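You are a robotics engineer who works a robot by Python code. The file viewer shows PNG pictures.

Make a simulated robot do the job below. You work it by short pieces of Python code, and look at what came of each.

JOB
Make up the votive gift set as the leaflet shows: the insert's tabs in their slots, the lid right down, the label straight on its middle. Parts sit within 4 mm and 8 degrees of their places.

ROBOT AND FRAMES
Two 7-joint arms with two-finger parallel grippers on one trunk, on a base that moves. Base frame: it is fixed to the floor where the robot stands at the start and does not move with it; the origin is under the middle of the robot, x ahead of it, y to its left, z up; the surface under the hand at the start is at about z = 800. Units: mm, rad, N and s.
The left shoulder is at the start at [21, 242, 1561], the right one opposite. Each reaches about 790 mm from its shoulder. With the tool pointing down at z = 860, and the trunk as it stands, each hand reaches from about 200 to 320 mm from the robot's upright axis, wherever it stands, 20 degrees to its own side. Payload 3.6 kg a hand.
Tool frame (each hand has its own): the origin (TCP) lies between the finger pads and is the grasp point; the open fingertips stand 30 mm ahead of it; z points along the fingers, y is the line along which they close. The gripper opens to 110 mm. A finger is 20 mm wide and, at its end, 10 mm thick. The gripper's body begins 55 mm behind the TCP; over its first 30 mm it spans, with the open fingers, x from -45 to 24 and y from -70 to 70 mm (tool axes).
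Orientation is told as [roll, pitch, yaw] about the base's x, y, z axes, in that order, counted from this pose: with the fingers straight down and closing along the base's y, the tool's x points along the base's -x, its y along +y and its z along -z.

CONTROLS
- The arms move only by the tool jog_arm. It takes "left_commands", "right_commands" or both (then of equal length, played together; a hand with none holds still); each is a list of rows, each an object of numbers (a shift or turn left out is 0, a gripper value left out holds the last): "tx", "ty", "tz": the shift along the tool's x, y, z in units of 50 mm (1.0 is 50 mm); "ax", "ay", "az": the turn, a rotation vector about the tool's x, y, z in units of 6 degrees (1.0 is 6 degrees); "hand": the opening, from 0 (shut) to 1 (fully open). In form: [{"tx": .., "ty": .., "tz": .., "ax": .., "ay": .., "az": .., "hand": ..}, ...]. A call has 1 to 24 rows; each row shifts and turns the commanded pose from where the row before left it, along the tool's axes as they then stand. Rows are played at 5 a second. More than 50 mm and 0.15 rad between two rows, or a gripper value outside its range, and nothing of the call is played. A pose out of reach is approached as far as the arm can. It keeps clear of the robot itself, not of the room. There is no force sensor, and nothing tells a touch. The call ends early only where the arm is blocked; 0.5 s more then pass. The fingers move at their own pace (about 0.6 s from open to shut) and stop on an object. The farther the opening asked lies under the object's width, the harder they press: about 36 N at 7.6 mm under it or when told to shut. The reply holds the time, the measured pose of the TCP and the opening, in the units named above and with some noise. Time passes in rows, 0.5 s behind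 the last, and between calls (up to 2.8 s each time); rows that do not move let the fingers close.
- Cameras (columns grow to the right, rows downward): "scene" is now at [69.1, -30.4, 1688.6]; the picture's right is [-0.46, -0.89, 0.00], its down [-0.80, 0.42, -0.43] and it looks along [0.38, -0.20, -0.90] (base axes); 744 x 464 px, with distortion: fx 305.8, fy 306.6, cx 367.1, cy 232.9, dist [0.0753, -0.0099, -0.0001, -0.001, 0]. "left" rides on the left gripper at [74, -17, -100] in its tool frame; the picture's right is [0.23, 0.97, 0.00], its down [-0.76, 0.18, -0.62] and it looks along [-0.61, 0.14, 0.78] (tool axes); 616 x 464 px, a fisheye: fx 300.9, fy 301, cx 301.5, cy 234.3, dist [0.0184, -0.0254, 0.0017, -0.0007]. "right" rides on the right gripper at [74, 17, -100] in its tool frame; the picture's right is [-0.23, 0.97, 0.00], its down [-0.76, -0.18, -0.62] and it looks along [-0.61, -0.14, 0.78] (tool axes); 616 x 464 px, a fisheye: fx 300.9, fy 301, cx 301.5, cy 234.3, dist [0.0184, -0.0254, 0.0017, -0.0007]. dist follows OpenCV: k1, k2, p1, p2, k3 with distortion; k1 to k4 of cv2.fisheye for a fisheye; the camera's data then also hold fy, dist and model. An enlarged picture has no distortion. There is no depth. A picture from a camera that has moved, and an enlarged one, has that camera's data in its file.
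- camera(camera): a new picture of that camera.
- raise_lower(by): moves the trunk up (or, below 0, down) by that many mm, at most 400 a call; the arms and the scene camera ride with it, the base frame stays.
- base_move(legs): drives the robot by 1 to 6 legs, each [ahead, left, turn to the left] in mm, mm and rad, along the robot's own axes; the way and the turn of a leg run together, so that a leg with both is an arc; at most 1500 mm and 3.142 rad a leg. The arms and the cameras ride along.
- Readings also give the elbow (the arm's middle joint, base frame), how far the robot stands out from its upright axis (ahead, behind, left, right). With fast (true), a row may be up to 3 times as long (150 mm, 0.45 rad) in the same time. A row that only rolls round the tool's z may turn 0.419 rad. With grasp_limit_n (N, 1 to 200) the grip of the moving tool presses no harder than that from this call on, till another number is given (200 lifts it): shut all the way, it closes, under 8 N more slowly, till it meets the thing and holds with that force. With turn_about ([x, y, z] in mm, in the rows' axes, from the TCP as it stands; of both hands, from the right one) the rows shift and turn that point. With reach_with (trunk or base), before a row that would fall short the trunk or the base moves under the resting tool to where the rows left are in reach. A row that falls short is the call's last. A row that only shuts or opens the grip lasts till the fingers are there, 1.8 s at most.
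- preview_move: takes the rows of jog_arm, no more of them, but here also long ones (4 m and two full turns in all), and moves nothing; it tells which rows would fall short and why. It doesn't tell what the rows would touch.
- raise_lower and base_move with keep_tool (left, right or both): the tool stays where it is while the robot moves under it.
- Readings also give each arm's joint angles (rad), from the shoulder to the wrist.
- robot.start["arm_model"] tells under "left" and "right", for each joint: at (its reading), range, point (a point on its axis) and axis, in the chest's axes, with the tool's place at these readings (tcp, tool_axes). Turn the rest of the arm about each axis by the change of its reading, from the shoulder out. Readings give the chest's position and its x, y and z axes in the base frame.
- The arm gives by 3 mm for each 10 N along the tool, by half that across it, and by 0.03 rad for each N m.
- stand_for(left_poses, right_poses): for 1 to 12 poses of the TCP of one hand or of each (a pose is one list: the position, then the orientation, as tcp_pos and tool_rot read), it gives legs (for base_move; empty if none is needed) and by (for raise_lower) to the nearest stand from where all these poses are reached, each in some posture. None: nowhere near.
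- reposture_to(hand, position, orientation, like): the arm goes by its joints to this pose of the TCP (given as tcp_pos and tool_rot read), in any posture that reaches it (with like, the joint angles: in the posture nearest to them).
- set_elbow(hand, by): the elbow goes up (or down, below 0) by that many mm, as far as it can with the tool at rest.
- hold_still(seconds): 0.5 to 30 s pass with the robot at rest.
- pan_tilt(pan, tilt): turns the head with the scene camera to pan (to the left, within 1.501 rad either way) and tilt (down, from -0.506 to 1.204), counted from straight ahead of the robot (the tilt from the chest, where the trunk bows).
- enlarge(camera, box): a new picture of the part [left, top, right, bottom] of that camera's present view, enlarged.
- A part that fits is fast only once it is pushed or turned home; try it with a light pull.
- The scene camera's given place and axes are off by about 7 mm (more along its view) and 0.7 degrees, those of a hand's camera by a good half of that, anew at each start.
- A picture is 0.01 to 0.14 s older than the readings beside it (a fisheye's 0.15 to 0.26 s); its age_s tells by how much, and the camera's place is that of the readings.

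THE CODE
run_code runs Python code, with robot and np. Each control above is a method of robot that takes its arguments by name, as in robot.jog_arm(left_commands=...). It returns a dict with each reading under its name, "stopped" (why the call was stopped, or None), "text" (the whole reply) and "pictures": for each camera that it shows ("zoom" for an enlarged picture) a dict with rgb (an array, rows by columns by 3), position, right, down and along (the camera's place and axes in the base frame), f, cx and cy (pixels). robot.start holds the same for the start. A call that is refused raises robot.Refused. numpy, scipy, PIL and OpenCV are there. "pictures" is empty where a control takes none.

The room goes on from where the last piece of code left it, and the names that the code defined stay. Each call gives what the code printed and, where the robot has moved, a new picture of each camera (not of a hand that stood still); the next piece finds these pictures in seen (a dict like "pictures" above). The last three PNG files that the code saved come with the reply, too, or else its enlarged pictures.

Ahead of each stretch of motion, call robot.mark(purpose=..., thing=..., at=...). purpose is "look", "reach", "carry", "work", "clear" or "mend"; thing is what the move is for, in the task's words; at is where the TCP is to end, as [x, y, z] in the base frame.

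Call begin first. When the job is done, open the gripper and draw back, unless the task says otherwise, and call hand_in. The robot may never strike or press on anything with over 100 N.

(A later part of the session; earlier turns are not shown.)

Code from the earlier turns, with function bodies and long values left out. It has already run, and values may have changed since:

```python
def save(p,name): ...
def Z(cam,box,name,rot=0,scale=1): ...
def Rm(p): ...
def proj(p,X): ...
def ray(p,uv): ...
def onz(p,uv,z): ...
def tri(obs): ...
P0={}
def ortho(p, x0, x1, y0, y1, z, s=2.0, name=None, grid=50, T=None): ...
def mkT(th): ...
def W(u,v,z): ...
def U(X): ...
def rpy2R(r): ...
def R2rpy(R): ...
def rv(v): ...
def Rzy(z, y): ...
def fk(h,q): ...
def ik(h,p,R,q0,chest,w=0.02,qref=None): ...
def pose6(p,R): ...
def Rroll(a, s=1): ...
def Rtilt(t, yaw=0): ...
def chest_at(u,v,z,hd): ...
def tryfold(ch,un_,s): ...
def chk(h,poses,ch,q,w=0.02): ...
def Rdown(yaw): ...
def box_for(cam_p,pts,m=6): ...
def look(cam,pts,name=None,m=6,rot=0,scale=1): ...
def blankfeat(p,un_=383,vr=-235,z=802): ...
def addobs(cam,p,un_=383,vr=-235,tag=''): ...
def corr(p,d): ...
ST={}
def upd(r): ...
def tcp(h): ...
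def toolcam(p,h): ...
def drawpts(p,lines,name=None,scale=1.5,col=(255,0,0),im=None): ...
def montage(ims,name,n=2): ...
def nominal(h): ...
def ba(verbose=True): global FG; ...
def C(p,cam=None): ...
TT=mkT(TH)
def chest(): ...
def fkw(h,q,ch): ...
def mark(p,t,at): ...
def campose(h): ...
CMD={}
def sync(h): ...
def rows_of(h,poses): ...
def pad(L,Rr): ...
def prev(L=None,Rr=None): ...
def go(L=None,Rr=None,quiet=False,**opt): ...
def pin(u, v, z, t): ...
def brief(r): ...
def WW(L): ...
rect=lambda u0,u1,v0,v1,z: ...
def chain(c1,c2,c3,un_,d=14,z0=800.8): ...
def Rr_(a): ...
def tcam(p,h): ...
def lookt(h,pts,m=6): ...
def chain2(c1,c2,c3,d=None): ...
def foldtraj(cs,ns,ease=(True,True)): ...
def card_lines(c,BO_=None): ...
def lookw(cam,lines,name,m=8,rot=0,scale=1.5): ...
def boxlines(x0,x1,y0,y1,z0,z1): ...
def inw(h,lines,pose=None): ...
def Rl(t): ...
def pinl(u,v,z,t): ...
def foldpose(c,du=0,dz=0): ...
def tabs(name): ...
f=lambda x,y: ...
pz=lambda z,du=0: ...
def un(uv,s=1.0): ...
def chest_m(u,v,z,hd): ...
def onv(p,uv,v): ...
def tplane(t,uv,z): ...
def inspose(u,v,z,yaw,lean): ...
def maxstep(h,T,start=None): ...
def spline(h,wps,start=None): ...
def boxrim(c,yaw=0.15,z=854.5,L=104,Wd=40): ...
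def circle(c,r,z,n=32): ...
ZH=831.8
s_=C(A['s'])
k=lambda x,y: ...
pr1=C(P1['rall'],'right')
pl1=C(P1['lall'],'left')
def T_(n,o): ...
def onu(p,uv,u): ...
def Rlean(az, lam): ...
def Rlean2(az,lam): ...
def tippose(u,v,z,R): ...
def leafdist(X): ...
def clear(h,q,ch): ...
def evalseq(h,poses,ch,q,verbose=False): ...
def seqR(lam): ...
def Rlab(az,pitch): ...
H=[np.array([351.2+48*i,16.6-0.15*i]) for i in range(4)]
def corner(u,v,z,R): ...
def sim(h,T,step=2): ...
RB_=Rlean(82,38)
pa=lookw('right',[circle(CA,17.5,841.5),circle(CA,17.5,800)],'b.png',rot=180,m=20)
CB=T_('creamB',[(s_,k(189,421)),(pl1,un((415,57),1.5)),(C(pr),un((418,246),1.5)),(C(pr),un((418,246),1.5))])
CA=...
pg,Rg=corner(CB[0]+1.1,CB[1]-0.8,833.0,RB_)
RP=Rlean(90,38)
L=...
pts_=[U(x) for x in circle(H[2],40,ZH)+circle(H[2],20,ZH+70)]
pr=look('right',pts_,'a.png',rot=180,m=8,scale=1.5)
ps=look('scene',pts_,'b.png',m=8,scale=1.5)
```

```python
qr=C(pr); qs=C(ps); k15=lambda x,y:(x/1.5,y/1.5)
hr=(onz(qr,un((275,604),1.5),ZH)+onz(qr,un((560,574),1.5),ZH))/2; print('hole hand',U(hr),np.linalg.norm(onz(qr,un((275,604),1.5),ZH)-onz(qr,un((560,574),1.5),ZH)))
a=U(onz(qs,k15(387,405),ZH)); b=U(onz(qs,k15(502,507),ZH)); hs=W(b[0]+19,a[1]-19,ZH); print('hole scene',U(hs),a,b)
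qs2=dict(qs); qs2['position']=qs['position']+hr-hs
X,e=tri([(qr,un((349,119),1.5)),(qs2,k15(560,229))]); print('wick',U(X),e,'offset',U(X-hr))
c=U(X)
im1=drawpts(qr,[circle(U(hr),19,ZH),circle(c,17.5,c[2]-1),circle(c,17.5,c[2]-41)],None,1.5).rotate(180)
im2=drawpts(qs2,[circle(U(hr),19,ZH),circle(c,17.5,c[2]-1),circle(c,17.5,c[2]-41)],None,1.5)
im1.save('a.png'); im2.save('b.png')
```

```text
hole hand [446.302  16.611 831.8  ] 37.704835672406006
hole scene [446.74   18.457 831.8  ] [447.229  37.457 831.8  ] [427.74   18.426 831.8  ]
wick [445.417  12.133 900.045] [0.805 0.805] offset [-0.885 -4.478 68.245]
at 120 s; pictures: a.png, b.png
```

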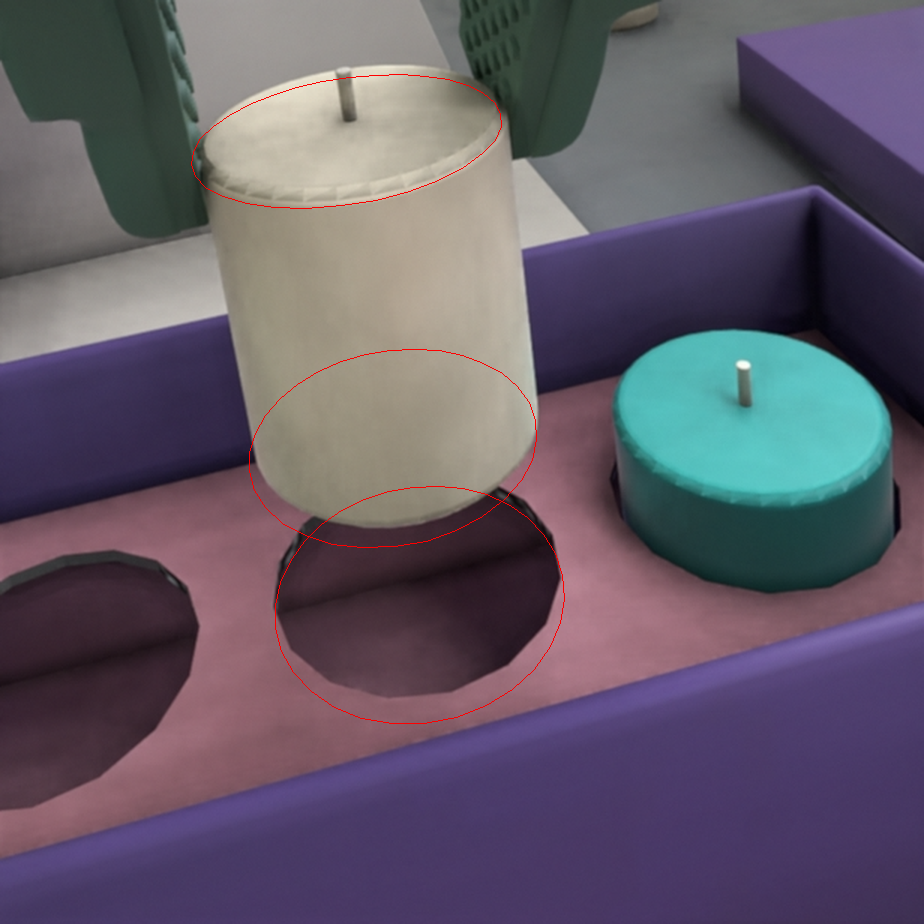

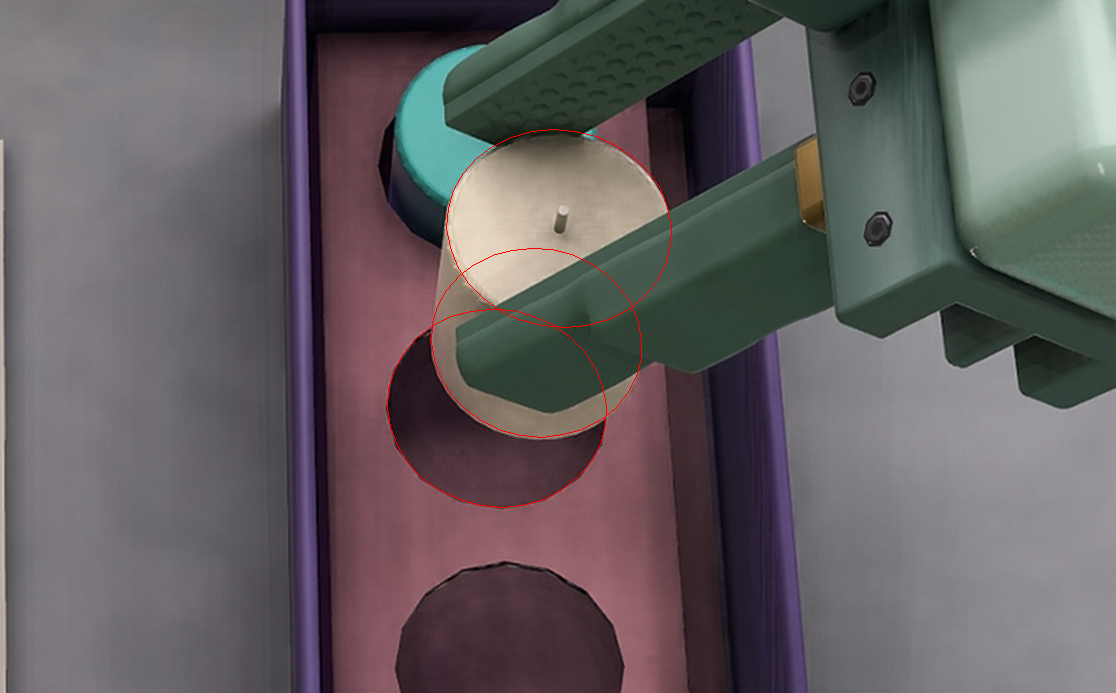

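```python
p0,R0_=CMD['right']
L=spline('right',[(p0+W(0.6,4.2,-21.5),R0_,None,5)])
mark('carry','cream candle',L[-1][0])
go(None,L)
pts_=[U(x) for x in circle(H[2],25,ZH)+circle(H[2],20,ZH+48)]
pr=look('right',pts_,'a.png',rot=180,m=8,scale=1.5); print(U(campose('right')[0]))
ps=look('scene',pts_,'b.png',m=6,scale=1.5)
```

```text
left [242.6 307.3 910.1] d [ 1.  -0.1 -0.7] dR [ 0.    0.08 -0.06] gap 80.3 q [ 1.32  0.76 -1.83  2.4   1.56 -1.73  1.9 ] elb [ 126.  564. 1154.]
right [446.5  11.3 897.6] d [-1.3  1.4 -0.7] dR [-0.01  0.09  0.06] gap 34.3 q [ 0.24  1.24 -0.83  2.33  1.16 -0.81  0.06] elb [ 396. -380. 1130.]
chest [ 107.    66.3 1247.2] t 121.7
[446.681  11.478 897.651]
at 122 s; pictures: scene, right, a.png, b.png
```

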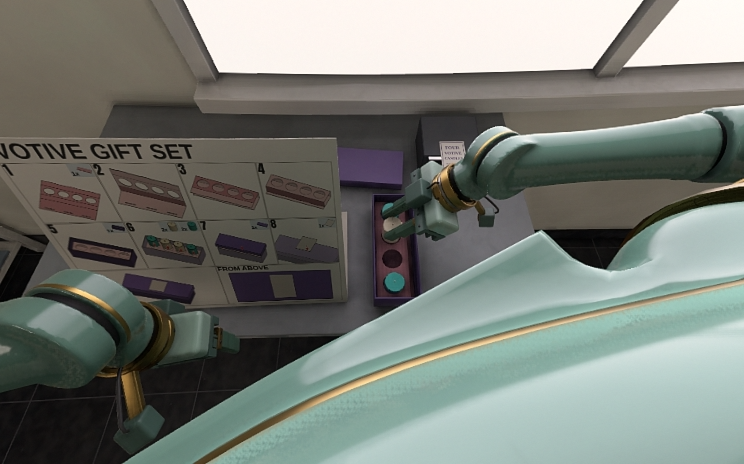

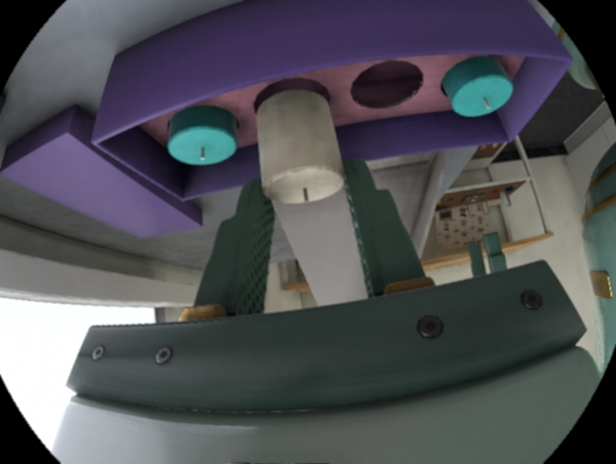

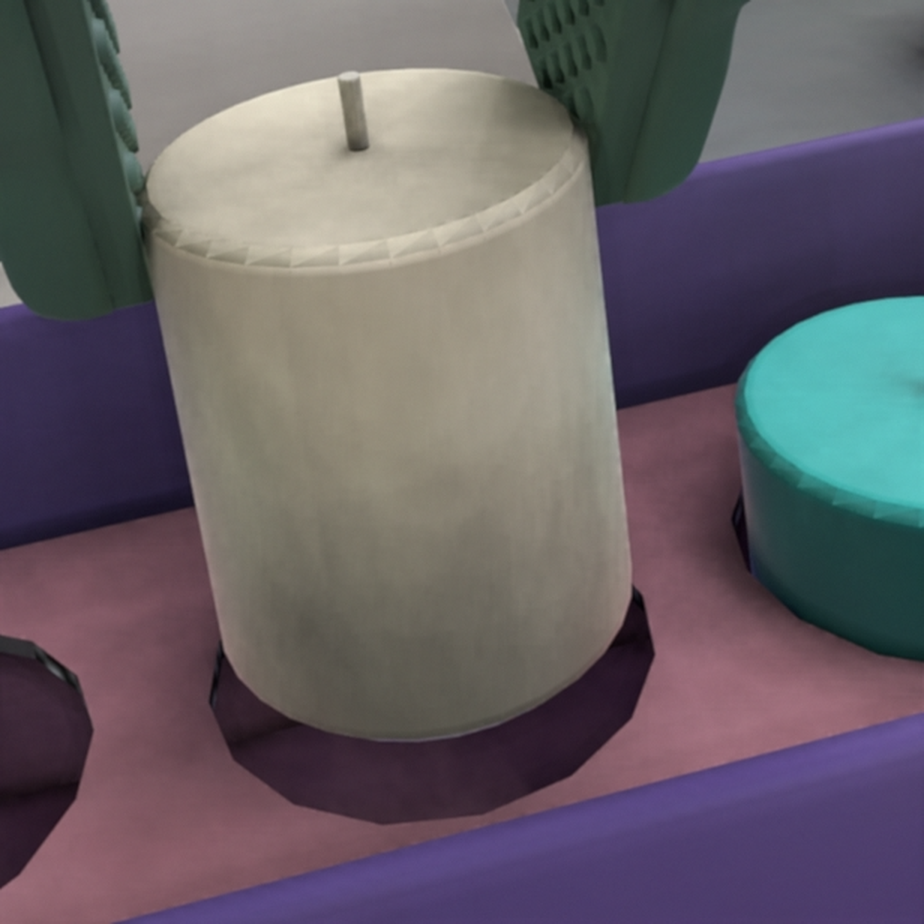

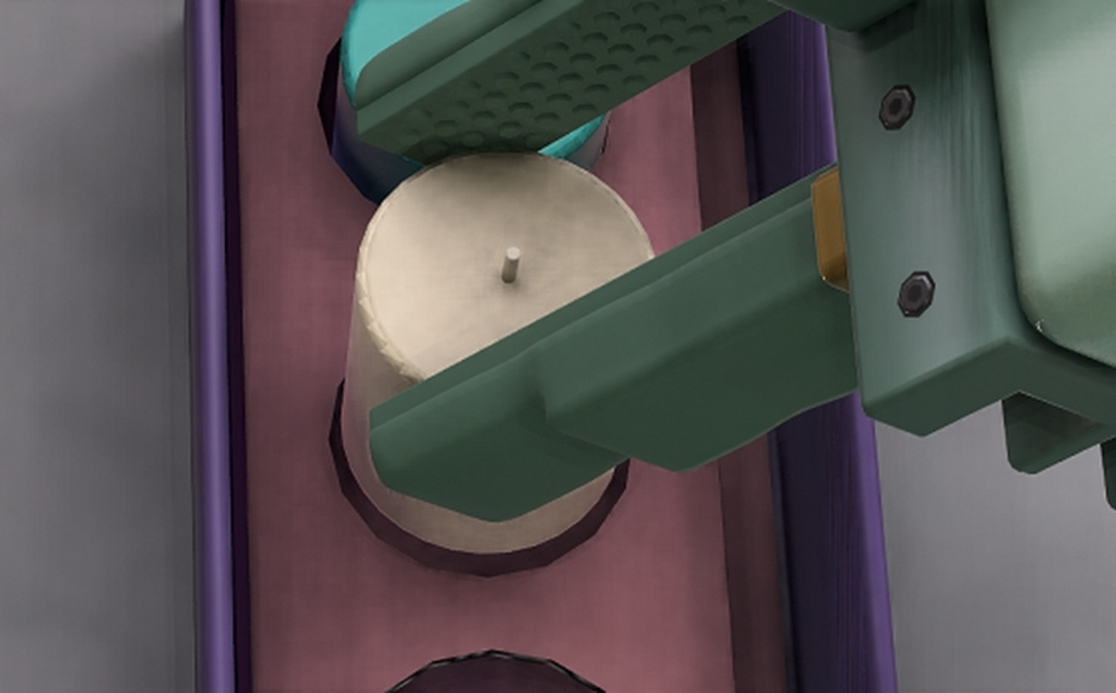

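```python
p0,R0_=CMD['right']
L=spline('right',[(p0+W(0.3,-0.6,-9),R0_,None,4),(p0+W(0.3,-0.7,-30.8),R0_,None,5)])
mark('carry','cream candle',L[-1][0])
go(None,L)
pts_=[U(x) for x in circle(H[2],45,ZH)+circle(H[2],20,ZH+30)]
pr=look('right',pts_,'a.png',rot=180,m=8,scale=1.5); print(U(campose('right')[0]))
ps=look('scene',pts_,'b.png',m=6,scale=1.5)
```

```text
left [242.6 307.3 910.1] d [ 1.  -0.1 -0.7] dR [ 0.    0.08 -0.06] gap 80.3 q [ 1.32  0.76 -1.83  2.4   1.56 -1.73  1.9 ] elb [ 126.  564. 1154.]
right [447.4   9.6 867.2] d [-0.7  0.4 -0.3] dR [-0.01  0.09  0.06] gap 34.3 q [ 0.21  1.19 -0.86  2.25  1.11 -0.76  0.  ] elb [ 396. -376. 1112.]
chest [ 107.2   66.3 1247.2] t 123.8
[447.839  10.304 868.682]
at 124 s; pictures: scene, right, a.png, b.png
```

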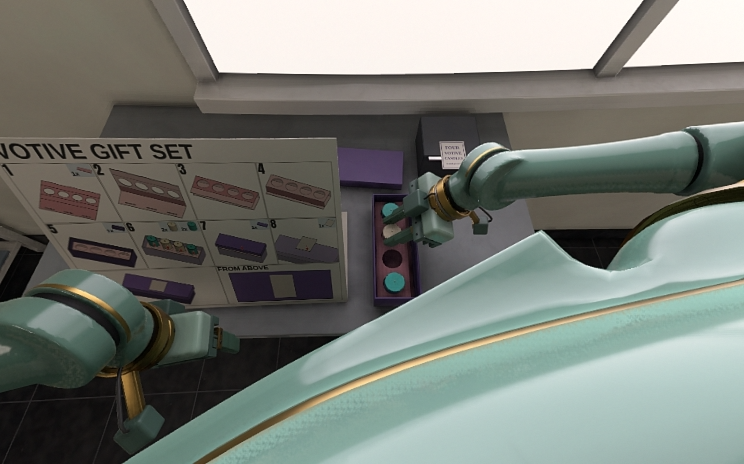

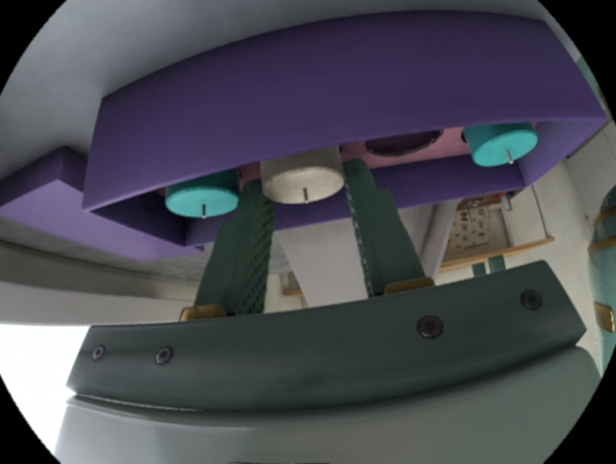

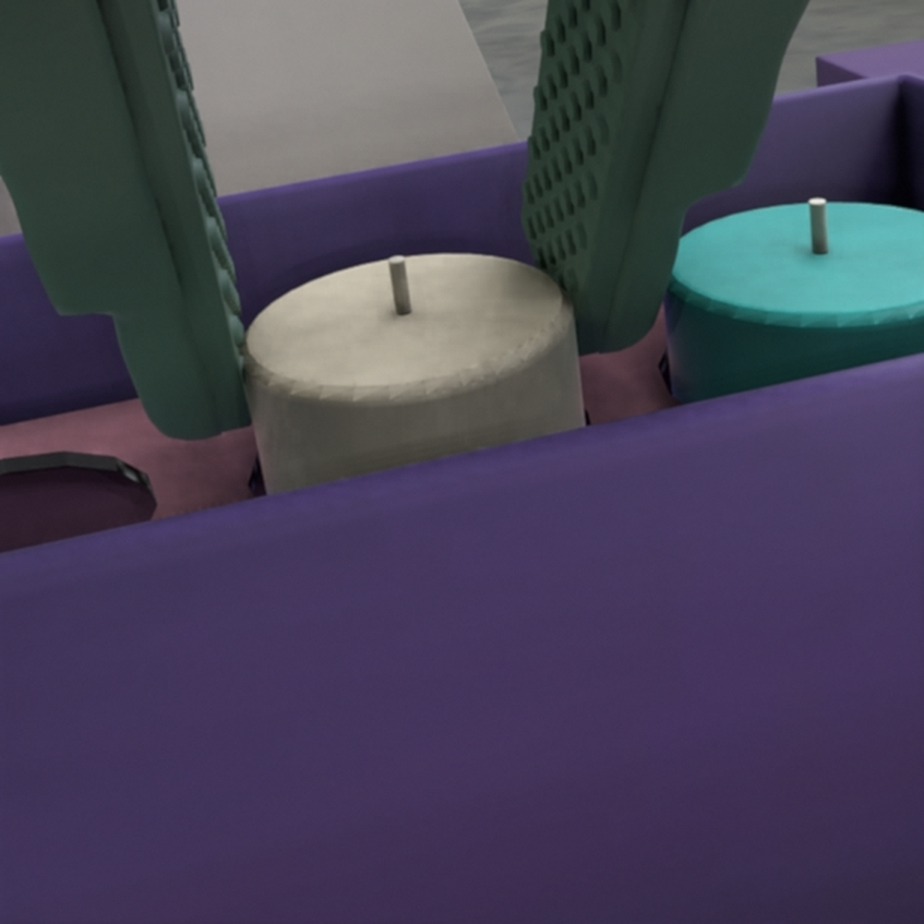

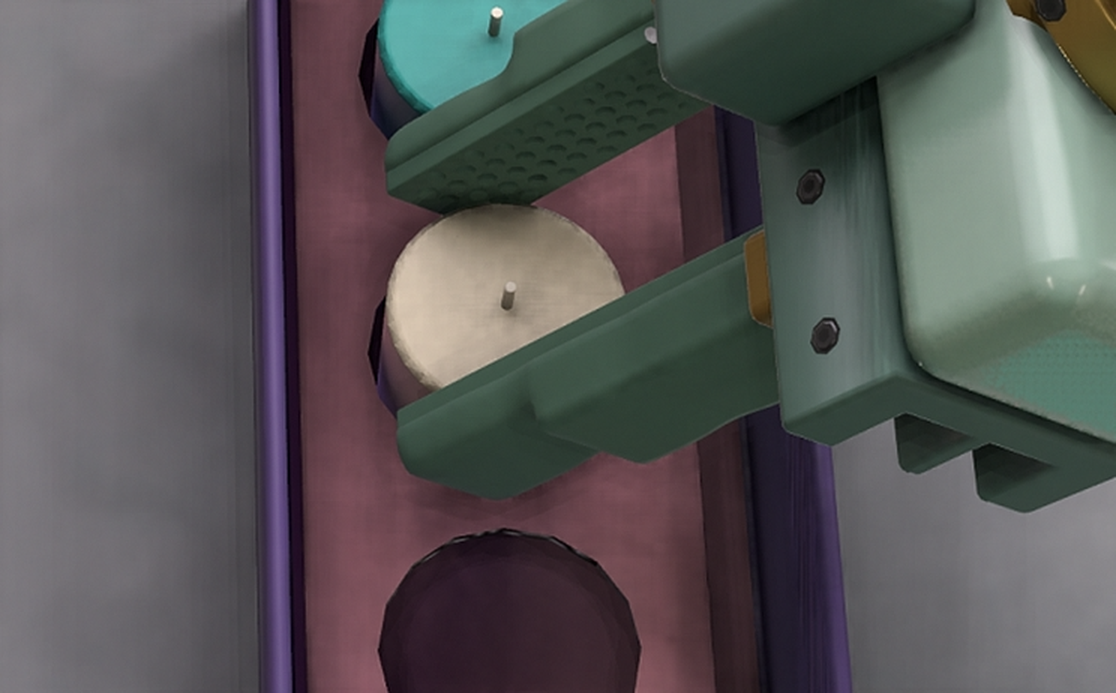

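```python
p0,R0_=CMD['right']; PH2=p0.copy()
mark('clear','cream candle',p0+W(0,0,30))
go(None,[(p0-[0,0,1],R0_,39),(p0-[0,0,1],R0_,39)],quiet=True)
RA_=Rlean(94,38)
L=spline('right',[(p0+W(0,-2,27),R0_,39,4),(*corner(510,45,882,RP),50,4),(*corner(596,170,882,RA_),50,6),(*corner(CA[0]+1.8,CA[1]-12,856,RA_),50,6)]); print(len(L))
sim('right',L); prev(None,L+[(*corner(CA[0]+1,CA[1],832.5,RA_),None)])
```

```text
20
0 [448.   9. 870.] [ 0.21  1.2  -0.86  2.25  1.12 -0.75 -0.  ] err 0.0 clear 102 elb [ 394. -376. 1115.]
2 [448.   8. 887.] [ 0.22  1.24 -0.84  2.3   1.14 -0.77  0.03] err 0.0 clear 100 elb [ 397. -380. 1127.]
4 [455.  10. 900.] [ 0.26  1.25 -0.83  2.31  1.2  -0.8   0.03] err 0.0 clear 98 elb [ 401. -380. 1132.]
6 [492.  25. 910.] [ 0.38  1.19 -0.82  2.22  1.37 -0.89 -0.04] err 0.0 clear 92 elb [ 414. -364. 1122.]
8 [527.  48. 912.] [ 0.5   1.09 -0.84  2.09  1.48 -0.99 -0.09] err 0.0 clear 80 elb [ 430. -339. 1102.]
10 [565.  89. 912.] [ 0.65  0.92 -0.87  1.9   1.57 -1.11 -0.15] err 0.0 clear 79 elb [ 452. -292. 1080.]
12 [592. 137. 912.] [ 0.77  0.75 -0.9   1.7   1.61 -1.2  -0.2 ] err 0.0 clear 83 elb [ 472. -239. 1066.]
14 [597. 183. 910.] [ 0.84  0.62 -0.94  1.59  1.56 -1.22 -0.17] err 0.0 clear 70 elb [ 480. -195. 1059.]
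16 [595. 237. 899.] [ 0.89  0.46 -0.97  1.43  1.5  -1.2  -0.17] err 0.0 clear 60 elb [ 481. -143. 1052.]
18 [594. 276. 888.] [ 0.92  0.33 -0.99  1.27  1.46 -1.17 -0.21] err 0.0 clear 42 elb [ 478. -101. 1051.]
19 [594. 283. 886.] [ 0.93  0.31 -0.99  1.24  1.46 -1.17 -0.22] err 0.0 clear 39 elb [ 477.  -95. 1052.]
preview: every row is in reach
at 125 s; pictures: scene, right
```

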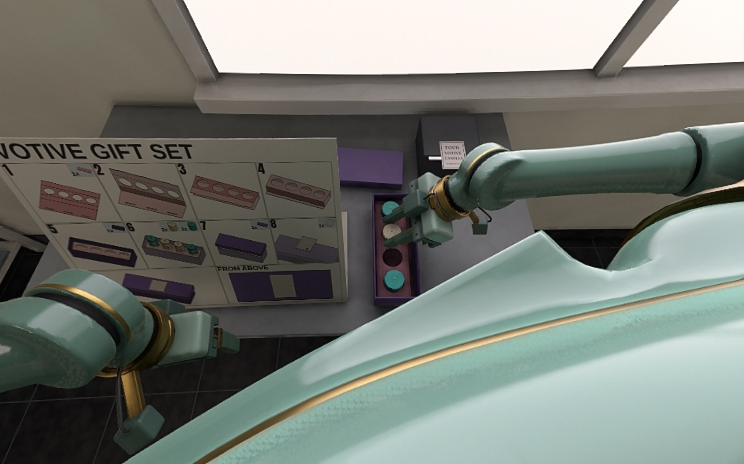

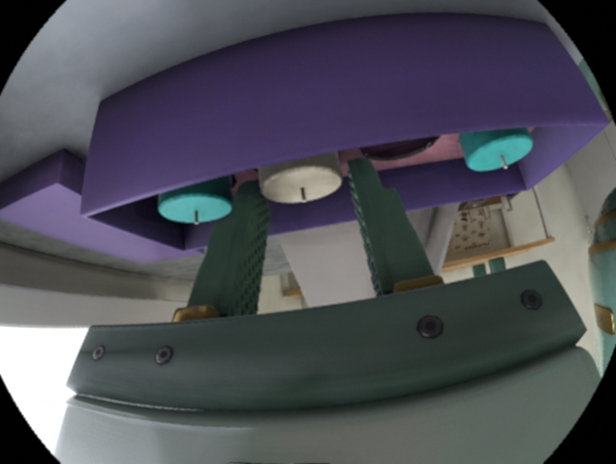

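```python
mark('reach','cream candle',L[-1][0])
go(None,L)
pa=lookw('right',[circle(CA,17.5,841.5),circle(CA,17.5,800)],'a.png',rot=180,m=30); print(U(campose('right')[0]))
ps=look('scene',[(315,-35,800),(530,-35,800),(315,55,855),(530,55,855)],m=5)
montage([ortho(C(ps),310,540,-40,60,z,4.5,None,grid=10,T=TT) for z in(ZH,846,855)],'b.png',3)
```

```text
left [242.7 307.5 910. ] d [ 1.1  0.  -0.8] dR [ 0.    0.08 -0.06] gap 80.3 q [ 1.32  0.76 -1.83  2.41  1.56 -1.73  1.91] elb [ 129.  569. 1150.]
right [593.  283.6 886.1] d [-0.8  1.   0.3] dR [ 0.03  0.27 -0.02] gap 49.6 q [ 0.92  0.3  -0.98  1.24  1.45 -1.18 -0.22] elb [ 474.  -95. 1047.]
chest [ 107.2   66.6 1246.8] t 129.0
[592.909 283.651 886.318]
at 129 s; pictures: scene, right, a.png, b.png
```

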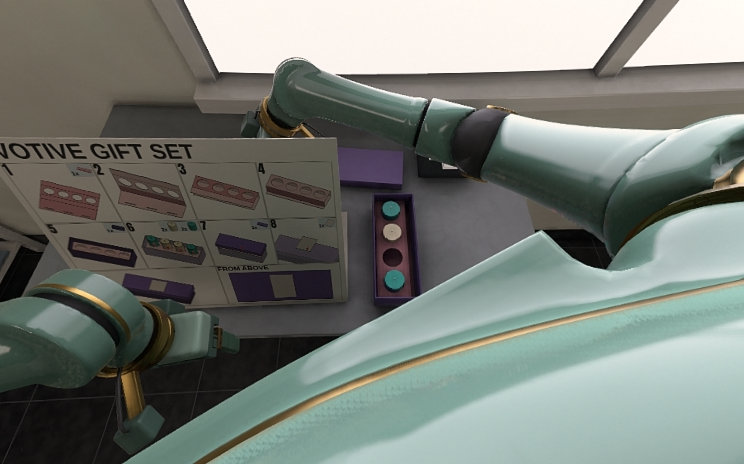

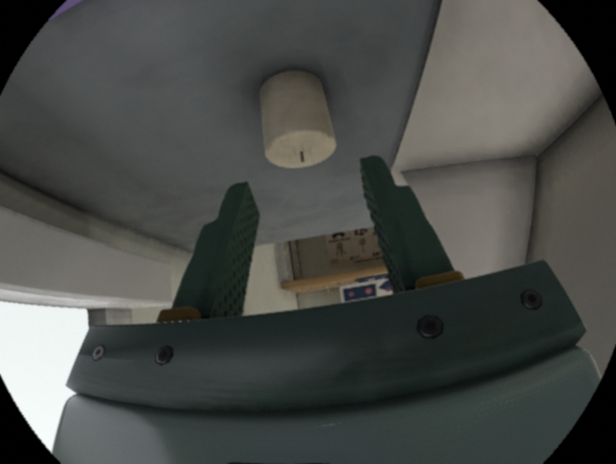

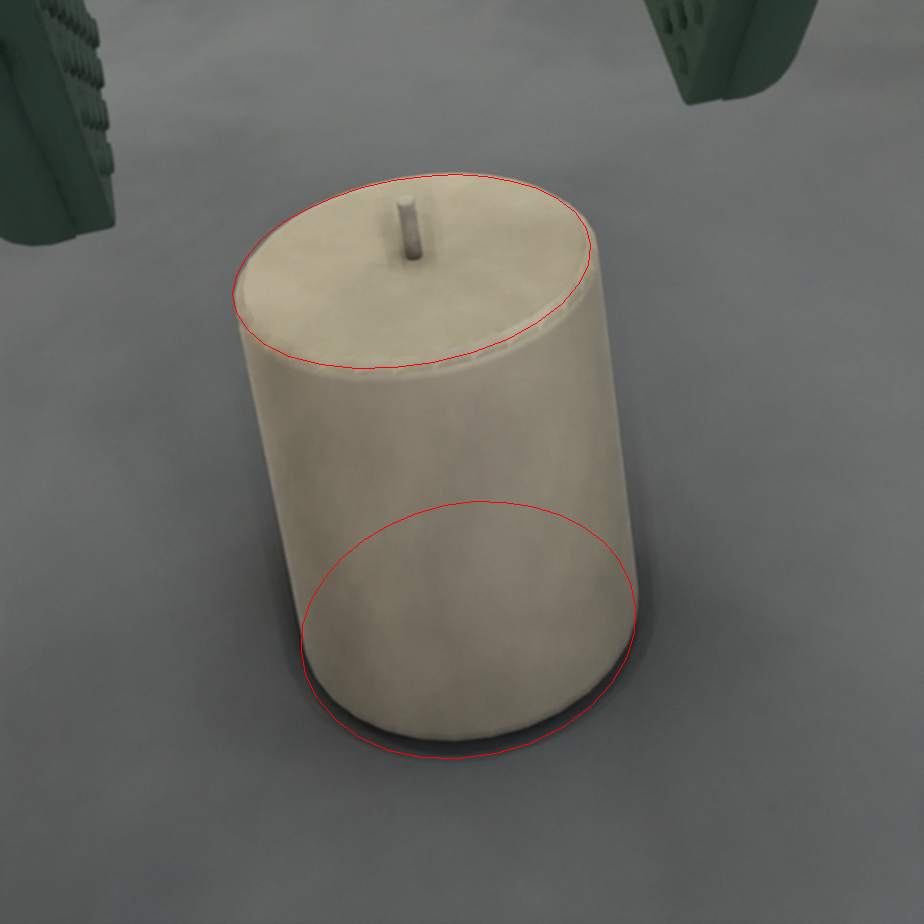

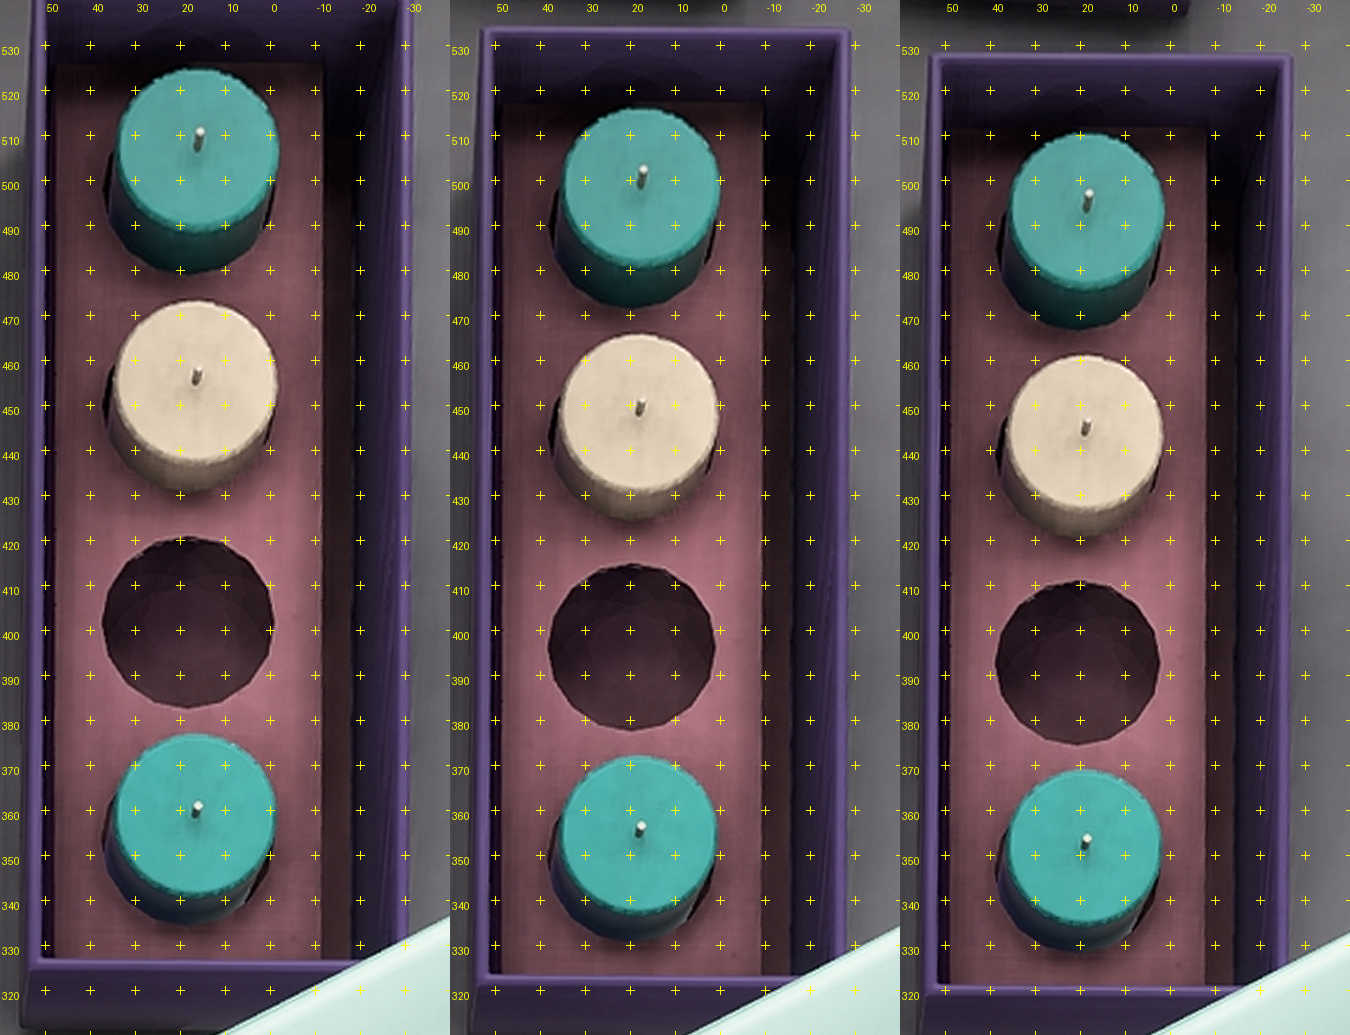

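```python
pg,Rg=corner(CA[0]+1.2,CA[1]-1.0,833.0,RA_)
L=spline('right',[(pg,Rg,50,5)])
RP=Rlean(58,38); H1=np.array([401.9,18.2])
L2=spline('right',[(*corner(CA[0]+3,CA[1]-14,868,RA_),None,4),(*corner(590,150,903,Rlean(88,38)),None,6),(*corner(480,40,903,Rlean(70,38)),None,6),(*corner(H1[0]+3,H1[1]+1,892,RP),None,5),(*corner(H1[0]+0.7,H1[1]+0.5,870,RP),None,4)],start=(pg,Rg))
sim('right',L+L2,4); prev(None,L+L2+[(*corner(H1[0],H1[1],839,RP),None)])
```

```text
0 [594. 284. 883.] [ 0.92  0.3  -0.98  1.24  1.45 -1.17 -0.23] err 0.0 clear 39 elb [ 474.  -93. 1049.]
4 [593. 294. 863.] [ 0.91  0.24 -0.98  1.14  1.43 -1.12 -0.3 ] err 0.0 clear 37 elb [ 468.  -78. 1044.]
8 [595. 281. 898.] [ 0.93  0.32 -0.97  1.28  1.46 -1.21 -0.19] err 0.0 clear 40 elb [ 479.  -98. 1053.]
12 [593. 192. 927.] [ 0.85  0.61 -0.93  1.65  1.51 -1.25 -0.03] err 0.0 clear 59 elb [ 482. -192. 1060.]
16 [566.  96. 933.] [ 0.65  0.93 -0.85  1.99  1.43 -1.14  0.14] err 0.0 clear 57 elb [ 453. -293. 1081.]
20 [476.  30. 933.] [ 0.27  1.16 -0.75  2.43  0.94 -1.07  0.68] err 0.0 clear 66 elb [ 403. -366. 1109.]
24 [405.  11. 925.] [ 0.04  1.27 -0.82  2.48  0.53 -0.73  0.9 ] err 23.3 clear 100 elb [ 380. -393. 1132.]
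28 [397.  10. 903.] [ 0.06  1.21 -0.98  2.48  0.23 -0.86  1.14] err 15.2 clear 97 elb [ 375. -386. 1113.]
29 [397.  10. 900.] [ 0.1   1.21 -1.02  2.48  0.21 -0.88  1.18] err 13.8 clear 95 elb [ 378. -384. 1111.]
preview: right hand would fall short: row 18, 19, 20, 21, 22, 23 (row 18: joint 4 at its end (1 is at the shoulder); short by 16.0 mm and 0.035 rad; another posture of the arm reaches the last pose; with reach_with the robot looks for a place from which the rows are in reach)
at 129 s; pictures: scene
```

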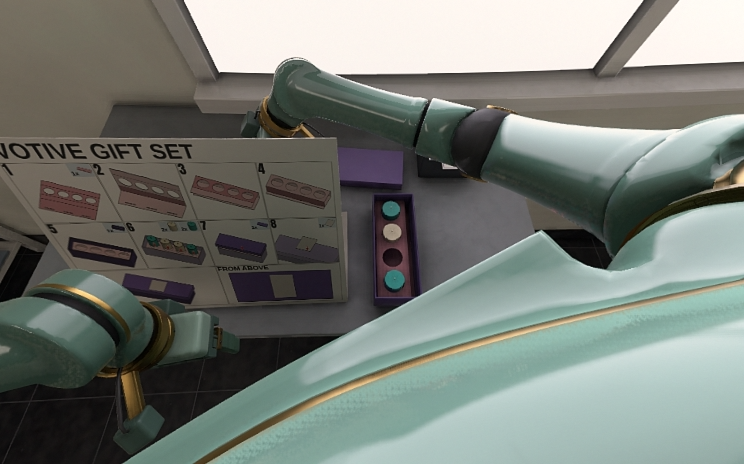

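```python
mark('reach','cream candle',pg)
go(None,L,quiet=True)
go(None,[(pg,Rg,0)],grasp_limit_n=22)
ch2=chest_m(75,50,1311,27.4); q,e1,e2,pp=ik('right',pg+[0,0,65],Rg,np.array(ST['right_joint angles']),ch2); print(q,e1,clear('right',q,ch2))
mark('carry','cream candle',pg+[0,0,65])
r=upd(robot.raise_lower(by=65))
for h in('left','right'): CMD[h]=(CMD[h][0]+[0,0,65],CMD[h][1])
brief(r)
L2=spline('right',[(*corner(590,150,903,Rlean(88,38)),None,7),(*corner(480,40,903,Rlean(70,38)),None,6),(*corner(H1[0]+3,H1[1]+1,892,RP),None,5),(*corner(H1[0]+0.7,H1[1]+0.5,871,RP),None,4)])
sim('right',L2,4); prev(None,L2+[(*corner(H1[0],H1[1],839,RP),None)])
```

```text
left [242.7 307.5 910. ] d [ 1.1  0.  -0.8] dR [ 0.    0.08 -0.06] gap 80.3 q [ 1.32  0.76 -1.83  2.41  1.56 -1.73  1.91] elb [ 126.  568. 1154.]
right [592.1 295.  861.3] d [-1.   1.5 -1.5] dR [ 0.02  0.32 -0.04] gap 34.2 q [ 0.91  0.24 -0.98  1.14  1.43 -1.13 -0.29] elb [ 468.  -76. 1044.]
chest [ 107.2   66.6 1246.8] t 131.2
[ 0.902  0.216 -0.974  1.058  1.459 -1.116 -0.351] 0.004240155844636742 29.961220998624867
left [242.6 307.9 973.5] d [ 1.   0.5 -2.3] dR [-0.01  0.14 -0.06] gap 80.3 q [ 1.37  0.74 -1.91  2.36  1.55 -1.63  1.85] elb [ 127.  563. 1239.]
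right [592.  294.8 926.2] d [-1.2  1.2 -1.6] dR [-0.12 -0.1  -0.07] gap 34.2 q [ 0.85  0.17 -0.85  1.04  1.39 -1.18 -0.37] elb [ 443.  -68. 1106.]
chest [  94.9   59.  1312.3] t 132.6
0 [593. 287. 928.] [ 0.84  0.19 -0.85  1.07  1.39 -1.19 -0.36] err 0.0 clear 25 elb [ 446.  -72. 1105.]
4 [591. 190. 932.] [ 0.68  0.48 -0.8   1.45  1.42 -1.22 -0.24] err 0.0 clear 58 elb [ 442. -174. 1090.]
8 [567.  96. 933.] [ 0.45  0.75 -0.71  1.79  1.35 -1.13 -0.08] err 0.0 clear 58 elb [ 413. -273. 1096.]
12 [476.  30. 933.] [-0.01  0.9  -0.55  2.22  0.92 -1.06  0.38] err 0.0 clear 66 elb [ 340. -352. 1105.]
16 [405.  11. 925.] [-0.35  0.78 -0.47  2.4   0.51 -1.15  0.65] err 0.0 clear 95 elb [ 257. -364. 1088.]
20 [397.  10. 903.] [-0.39  0.74 -0.49  2.34  0.43 -1.08  0.63] err 0.0 clear 95 elb [ 243. -362. 1085.]
21 [397.  10. 901.] [-0.39  0.74 -0.49  2.34  0.42 -1.07  0.63] err 0.0 clear 94 elb [ 243. -362. 1084.]
preview: every row is in reach
at 133 s; pictures: scene, right, left
```

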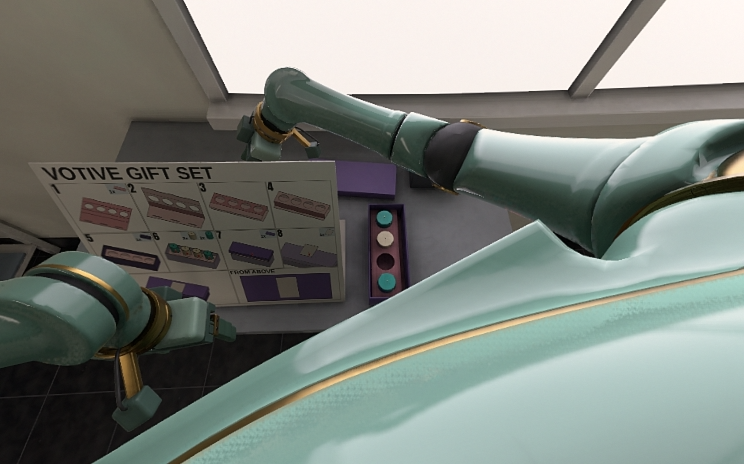

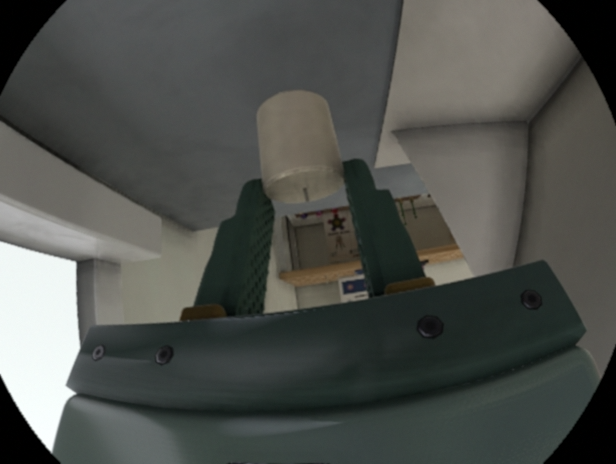

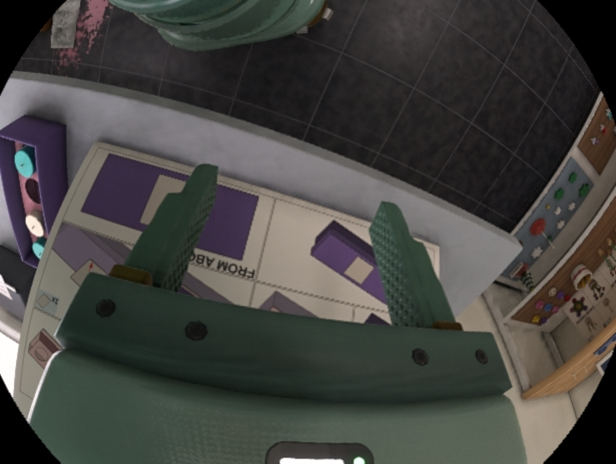

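```python
L2=spline('right',[(*corner(590,150,903,Rlean(88,38)),None,7),(*corner(480,40,903,Rlean(70,38)),None,6),(*corner(405.5,20,892,RP),None,5),(*corner(403.6,19.2,870.5,RP),None,4)])
mark('carry','cream candle',L2[-1][0])
go(None,L2)
pts_=[U(x) for x in circle(H1,25,ZH)+circle(H1,20,ZH+48)]
pr=look('right',pts_,'a.png',rot=180,m=8,scale=1.5); print(U(campose('right')[0]))
ps=look('scene',pts_,'b.png',m=6,scale=1.5); print(U(ps['position']),U(pr['position']))
```

```text
left [241.  306.9 975. ] d [-0.6 -0.6 -0.8] dR [ 0.    0.08 -0.06] gap 80.3 q [ 1.37  0.74 -1.9   2.36  1.56 -1.63  1.86] elb [ 125.  560. 1239.]
right [397.5   8.8 899.6] d [-0.5 -1.4 -0.7] dR [ 0.21 -0.08  0.22] gap 34.2 q [-0.37  0.77 -0.52  2.34  0.41 -1.06  0.66] elb [ 252. -366. 1086.]
chest [  94.1   59.  1311.4] t 137.3
[397.195   9.608 900.733]
[ 173.684   66.465 1437.4  ] [319.222 -83.084 933.8  ]
at 137 s; pictures: scene, right, a.png, b.png
```

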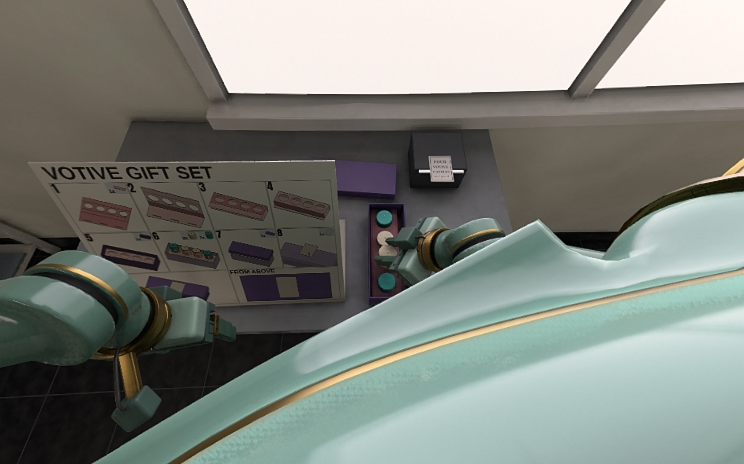

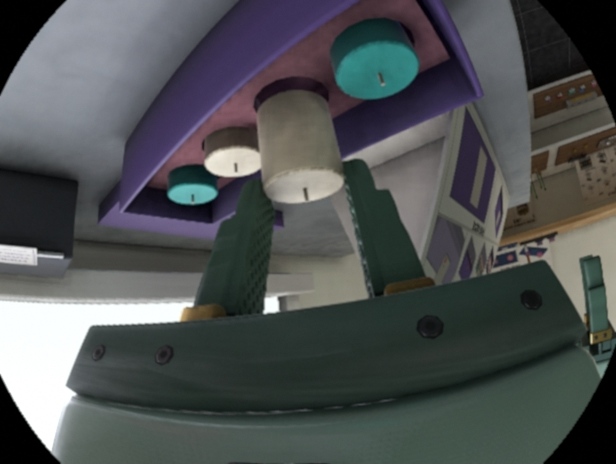

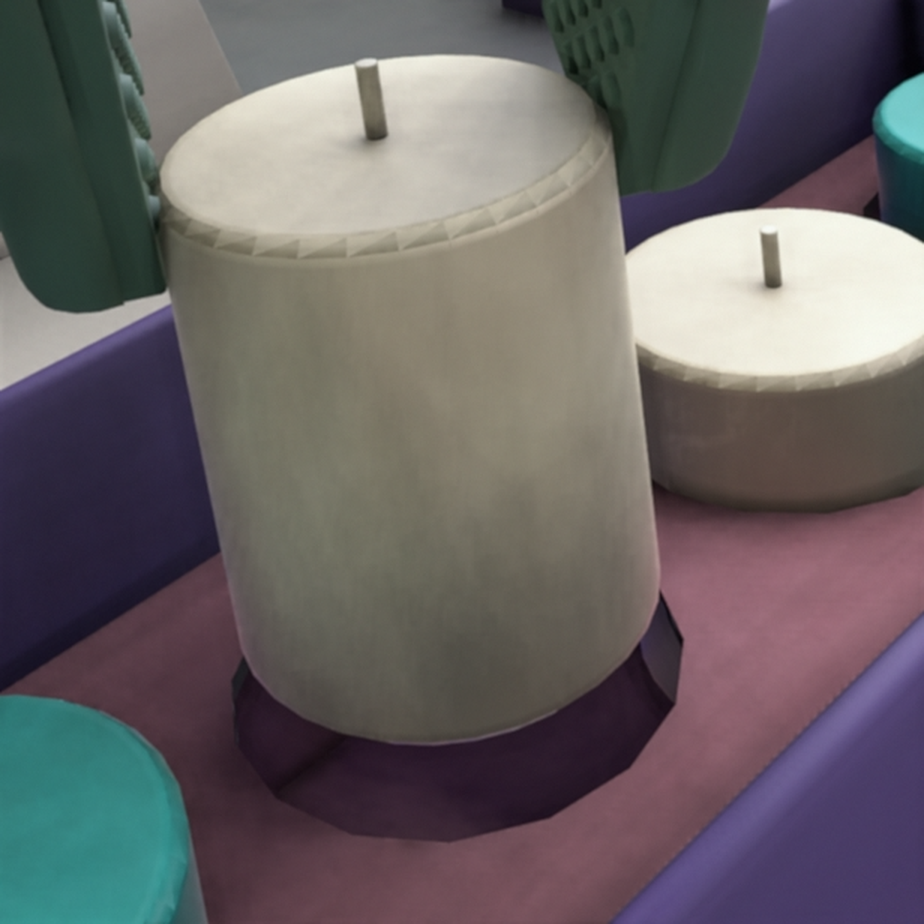

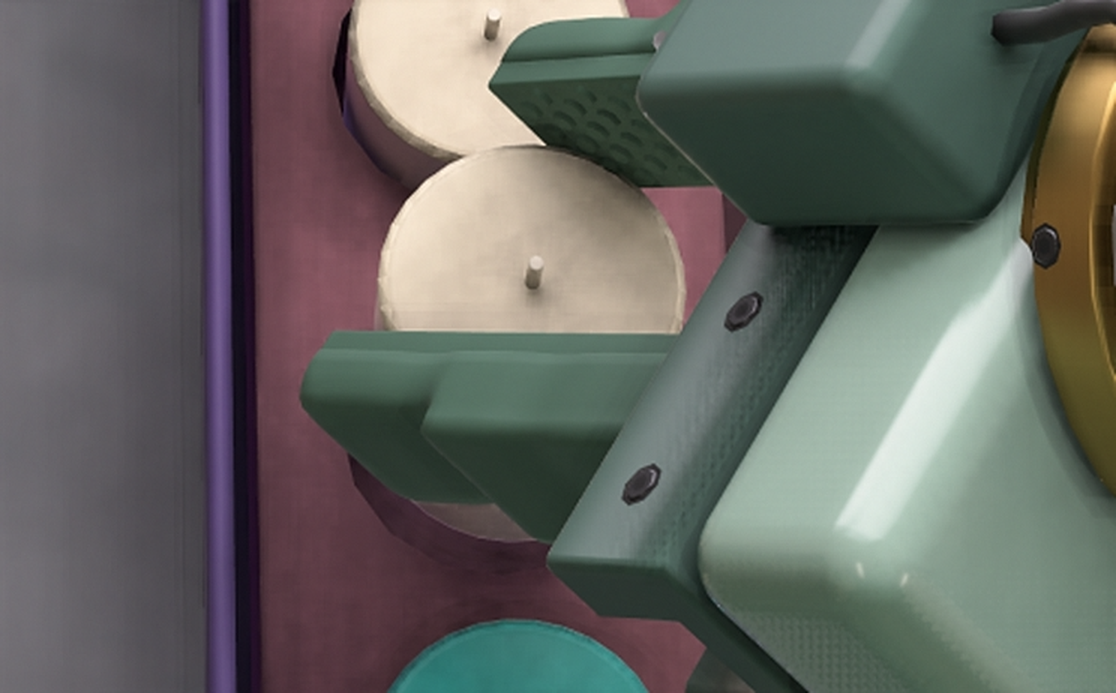

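```python
qs=C(ps)
zt=900.2-862.0+841.8
c=U(onz(qs,k15(533,286),zt)); print('wick',c)
a=U(onz(qs,k15(349,455),ZH)); b=U(onz(qs,k15(505,572),ZH)); print(a,b)
hc=np.array([b[0]+19,b[1]+0.0])
for hc in (np.array([b[0]+19,a[1]-18.5]),):
    drawpts(qs,[circle(hc,19,ZH),circle(hc+[48,0],19,ZH),circle(c,17.5,c[2]-1),circle(c,17.5,c[2]-41)],'b.png',1.5); print(hc,c[:2]-hc)
```

```text
wick [400.395  16.892 880.   ]
[397.698  36.46  831.8  ] [382.37   17.843 831.8  ]
[401.37  17.96] [-0.976 -1.069]
at 137 s; pictures: b.png
```

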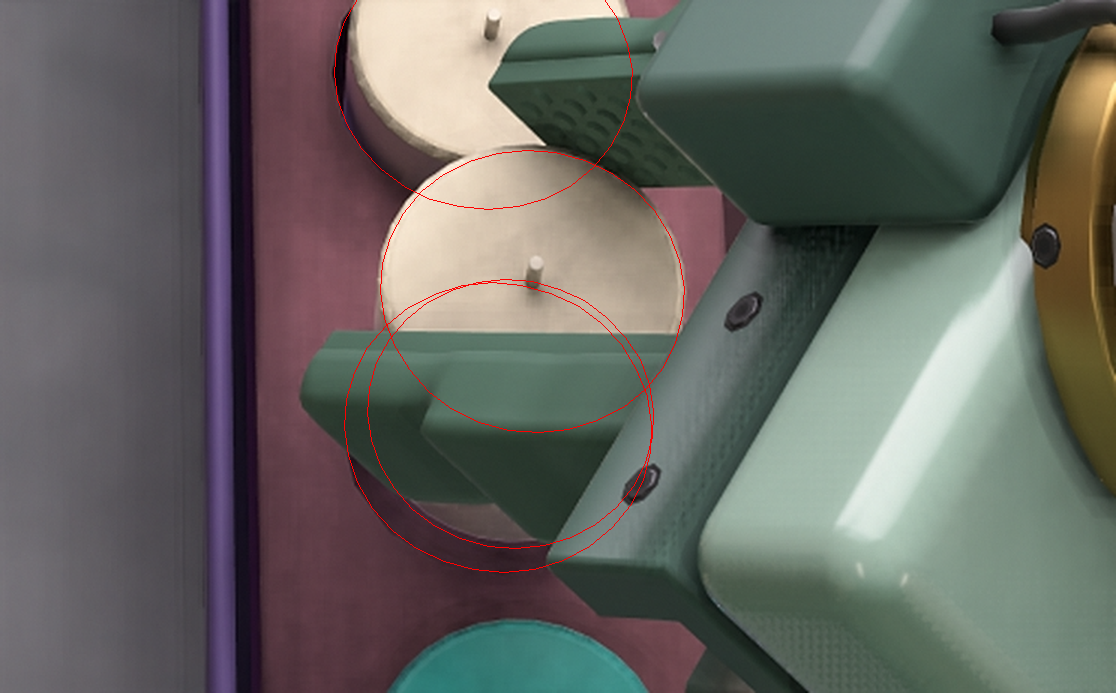

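```python
p0,R0_=CMD['right']
L=spline('right',[(p0+W(0.6,1.4,-4),R0_,None,3),(p0+W(0.6,1.4,-12),R0_,None,4),(p0+W(0.4,1.4,-32),R0_,None,5)])
mark('carry','cream candle',L[-1][0])
go(None,L)
pts_=[U(x) for x in circle(H1,50,ZH)+circle(H1,20,ZH+30)]
pr=look('right',pts_,'a.png',rot=180,m=8,scale=1.5); print(U(campose('right')[0]))
ps=look('scene',[(315,-35,800),(530,-35,800),(315,55,855),(530,55,855)],m=5)
montage([ortho(C(ps),310,540,-40,60,z,4.5,None,grid=10,T=TT) for z in(ZH,846,855)],'b.png',3)
```

```text
left [241.  306.9 975. ] d [-0.5 -0.5 -0.8] dR [ 0.    0.08 -0.06] gap 80.3 q [ 1.37  0.74 -1.9   2.36  1.56 -1.63  1.86] elb [ 125.  560. 1239.]
right [398.1  10.5 868.4] d [-0.3 -1.1  0.1] dR [0.21 0.03 0.24] gap 34.2 q [-0.36  0.73 -0.55  2.22  0.35 -0.96  0.61] elb [ 246. -359. 1082.]
chest [  94.3   59.  1311.4] t 140.0
[396.56   12.322 868.375]
at 140 s; pictures: scene, right, a.png, b.png
```

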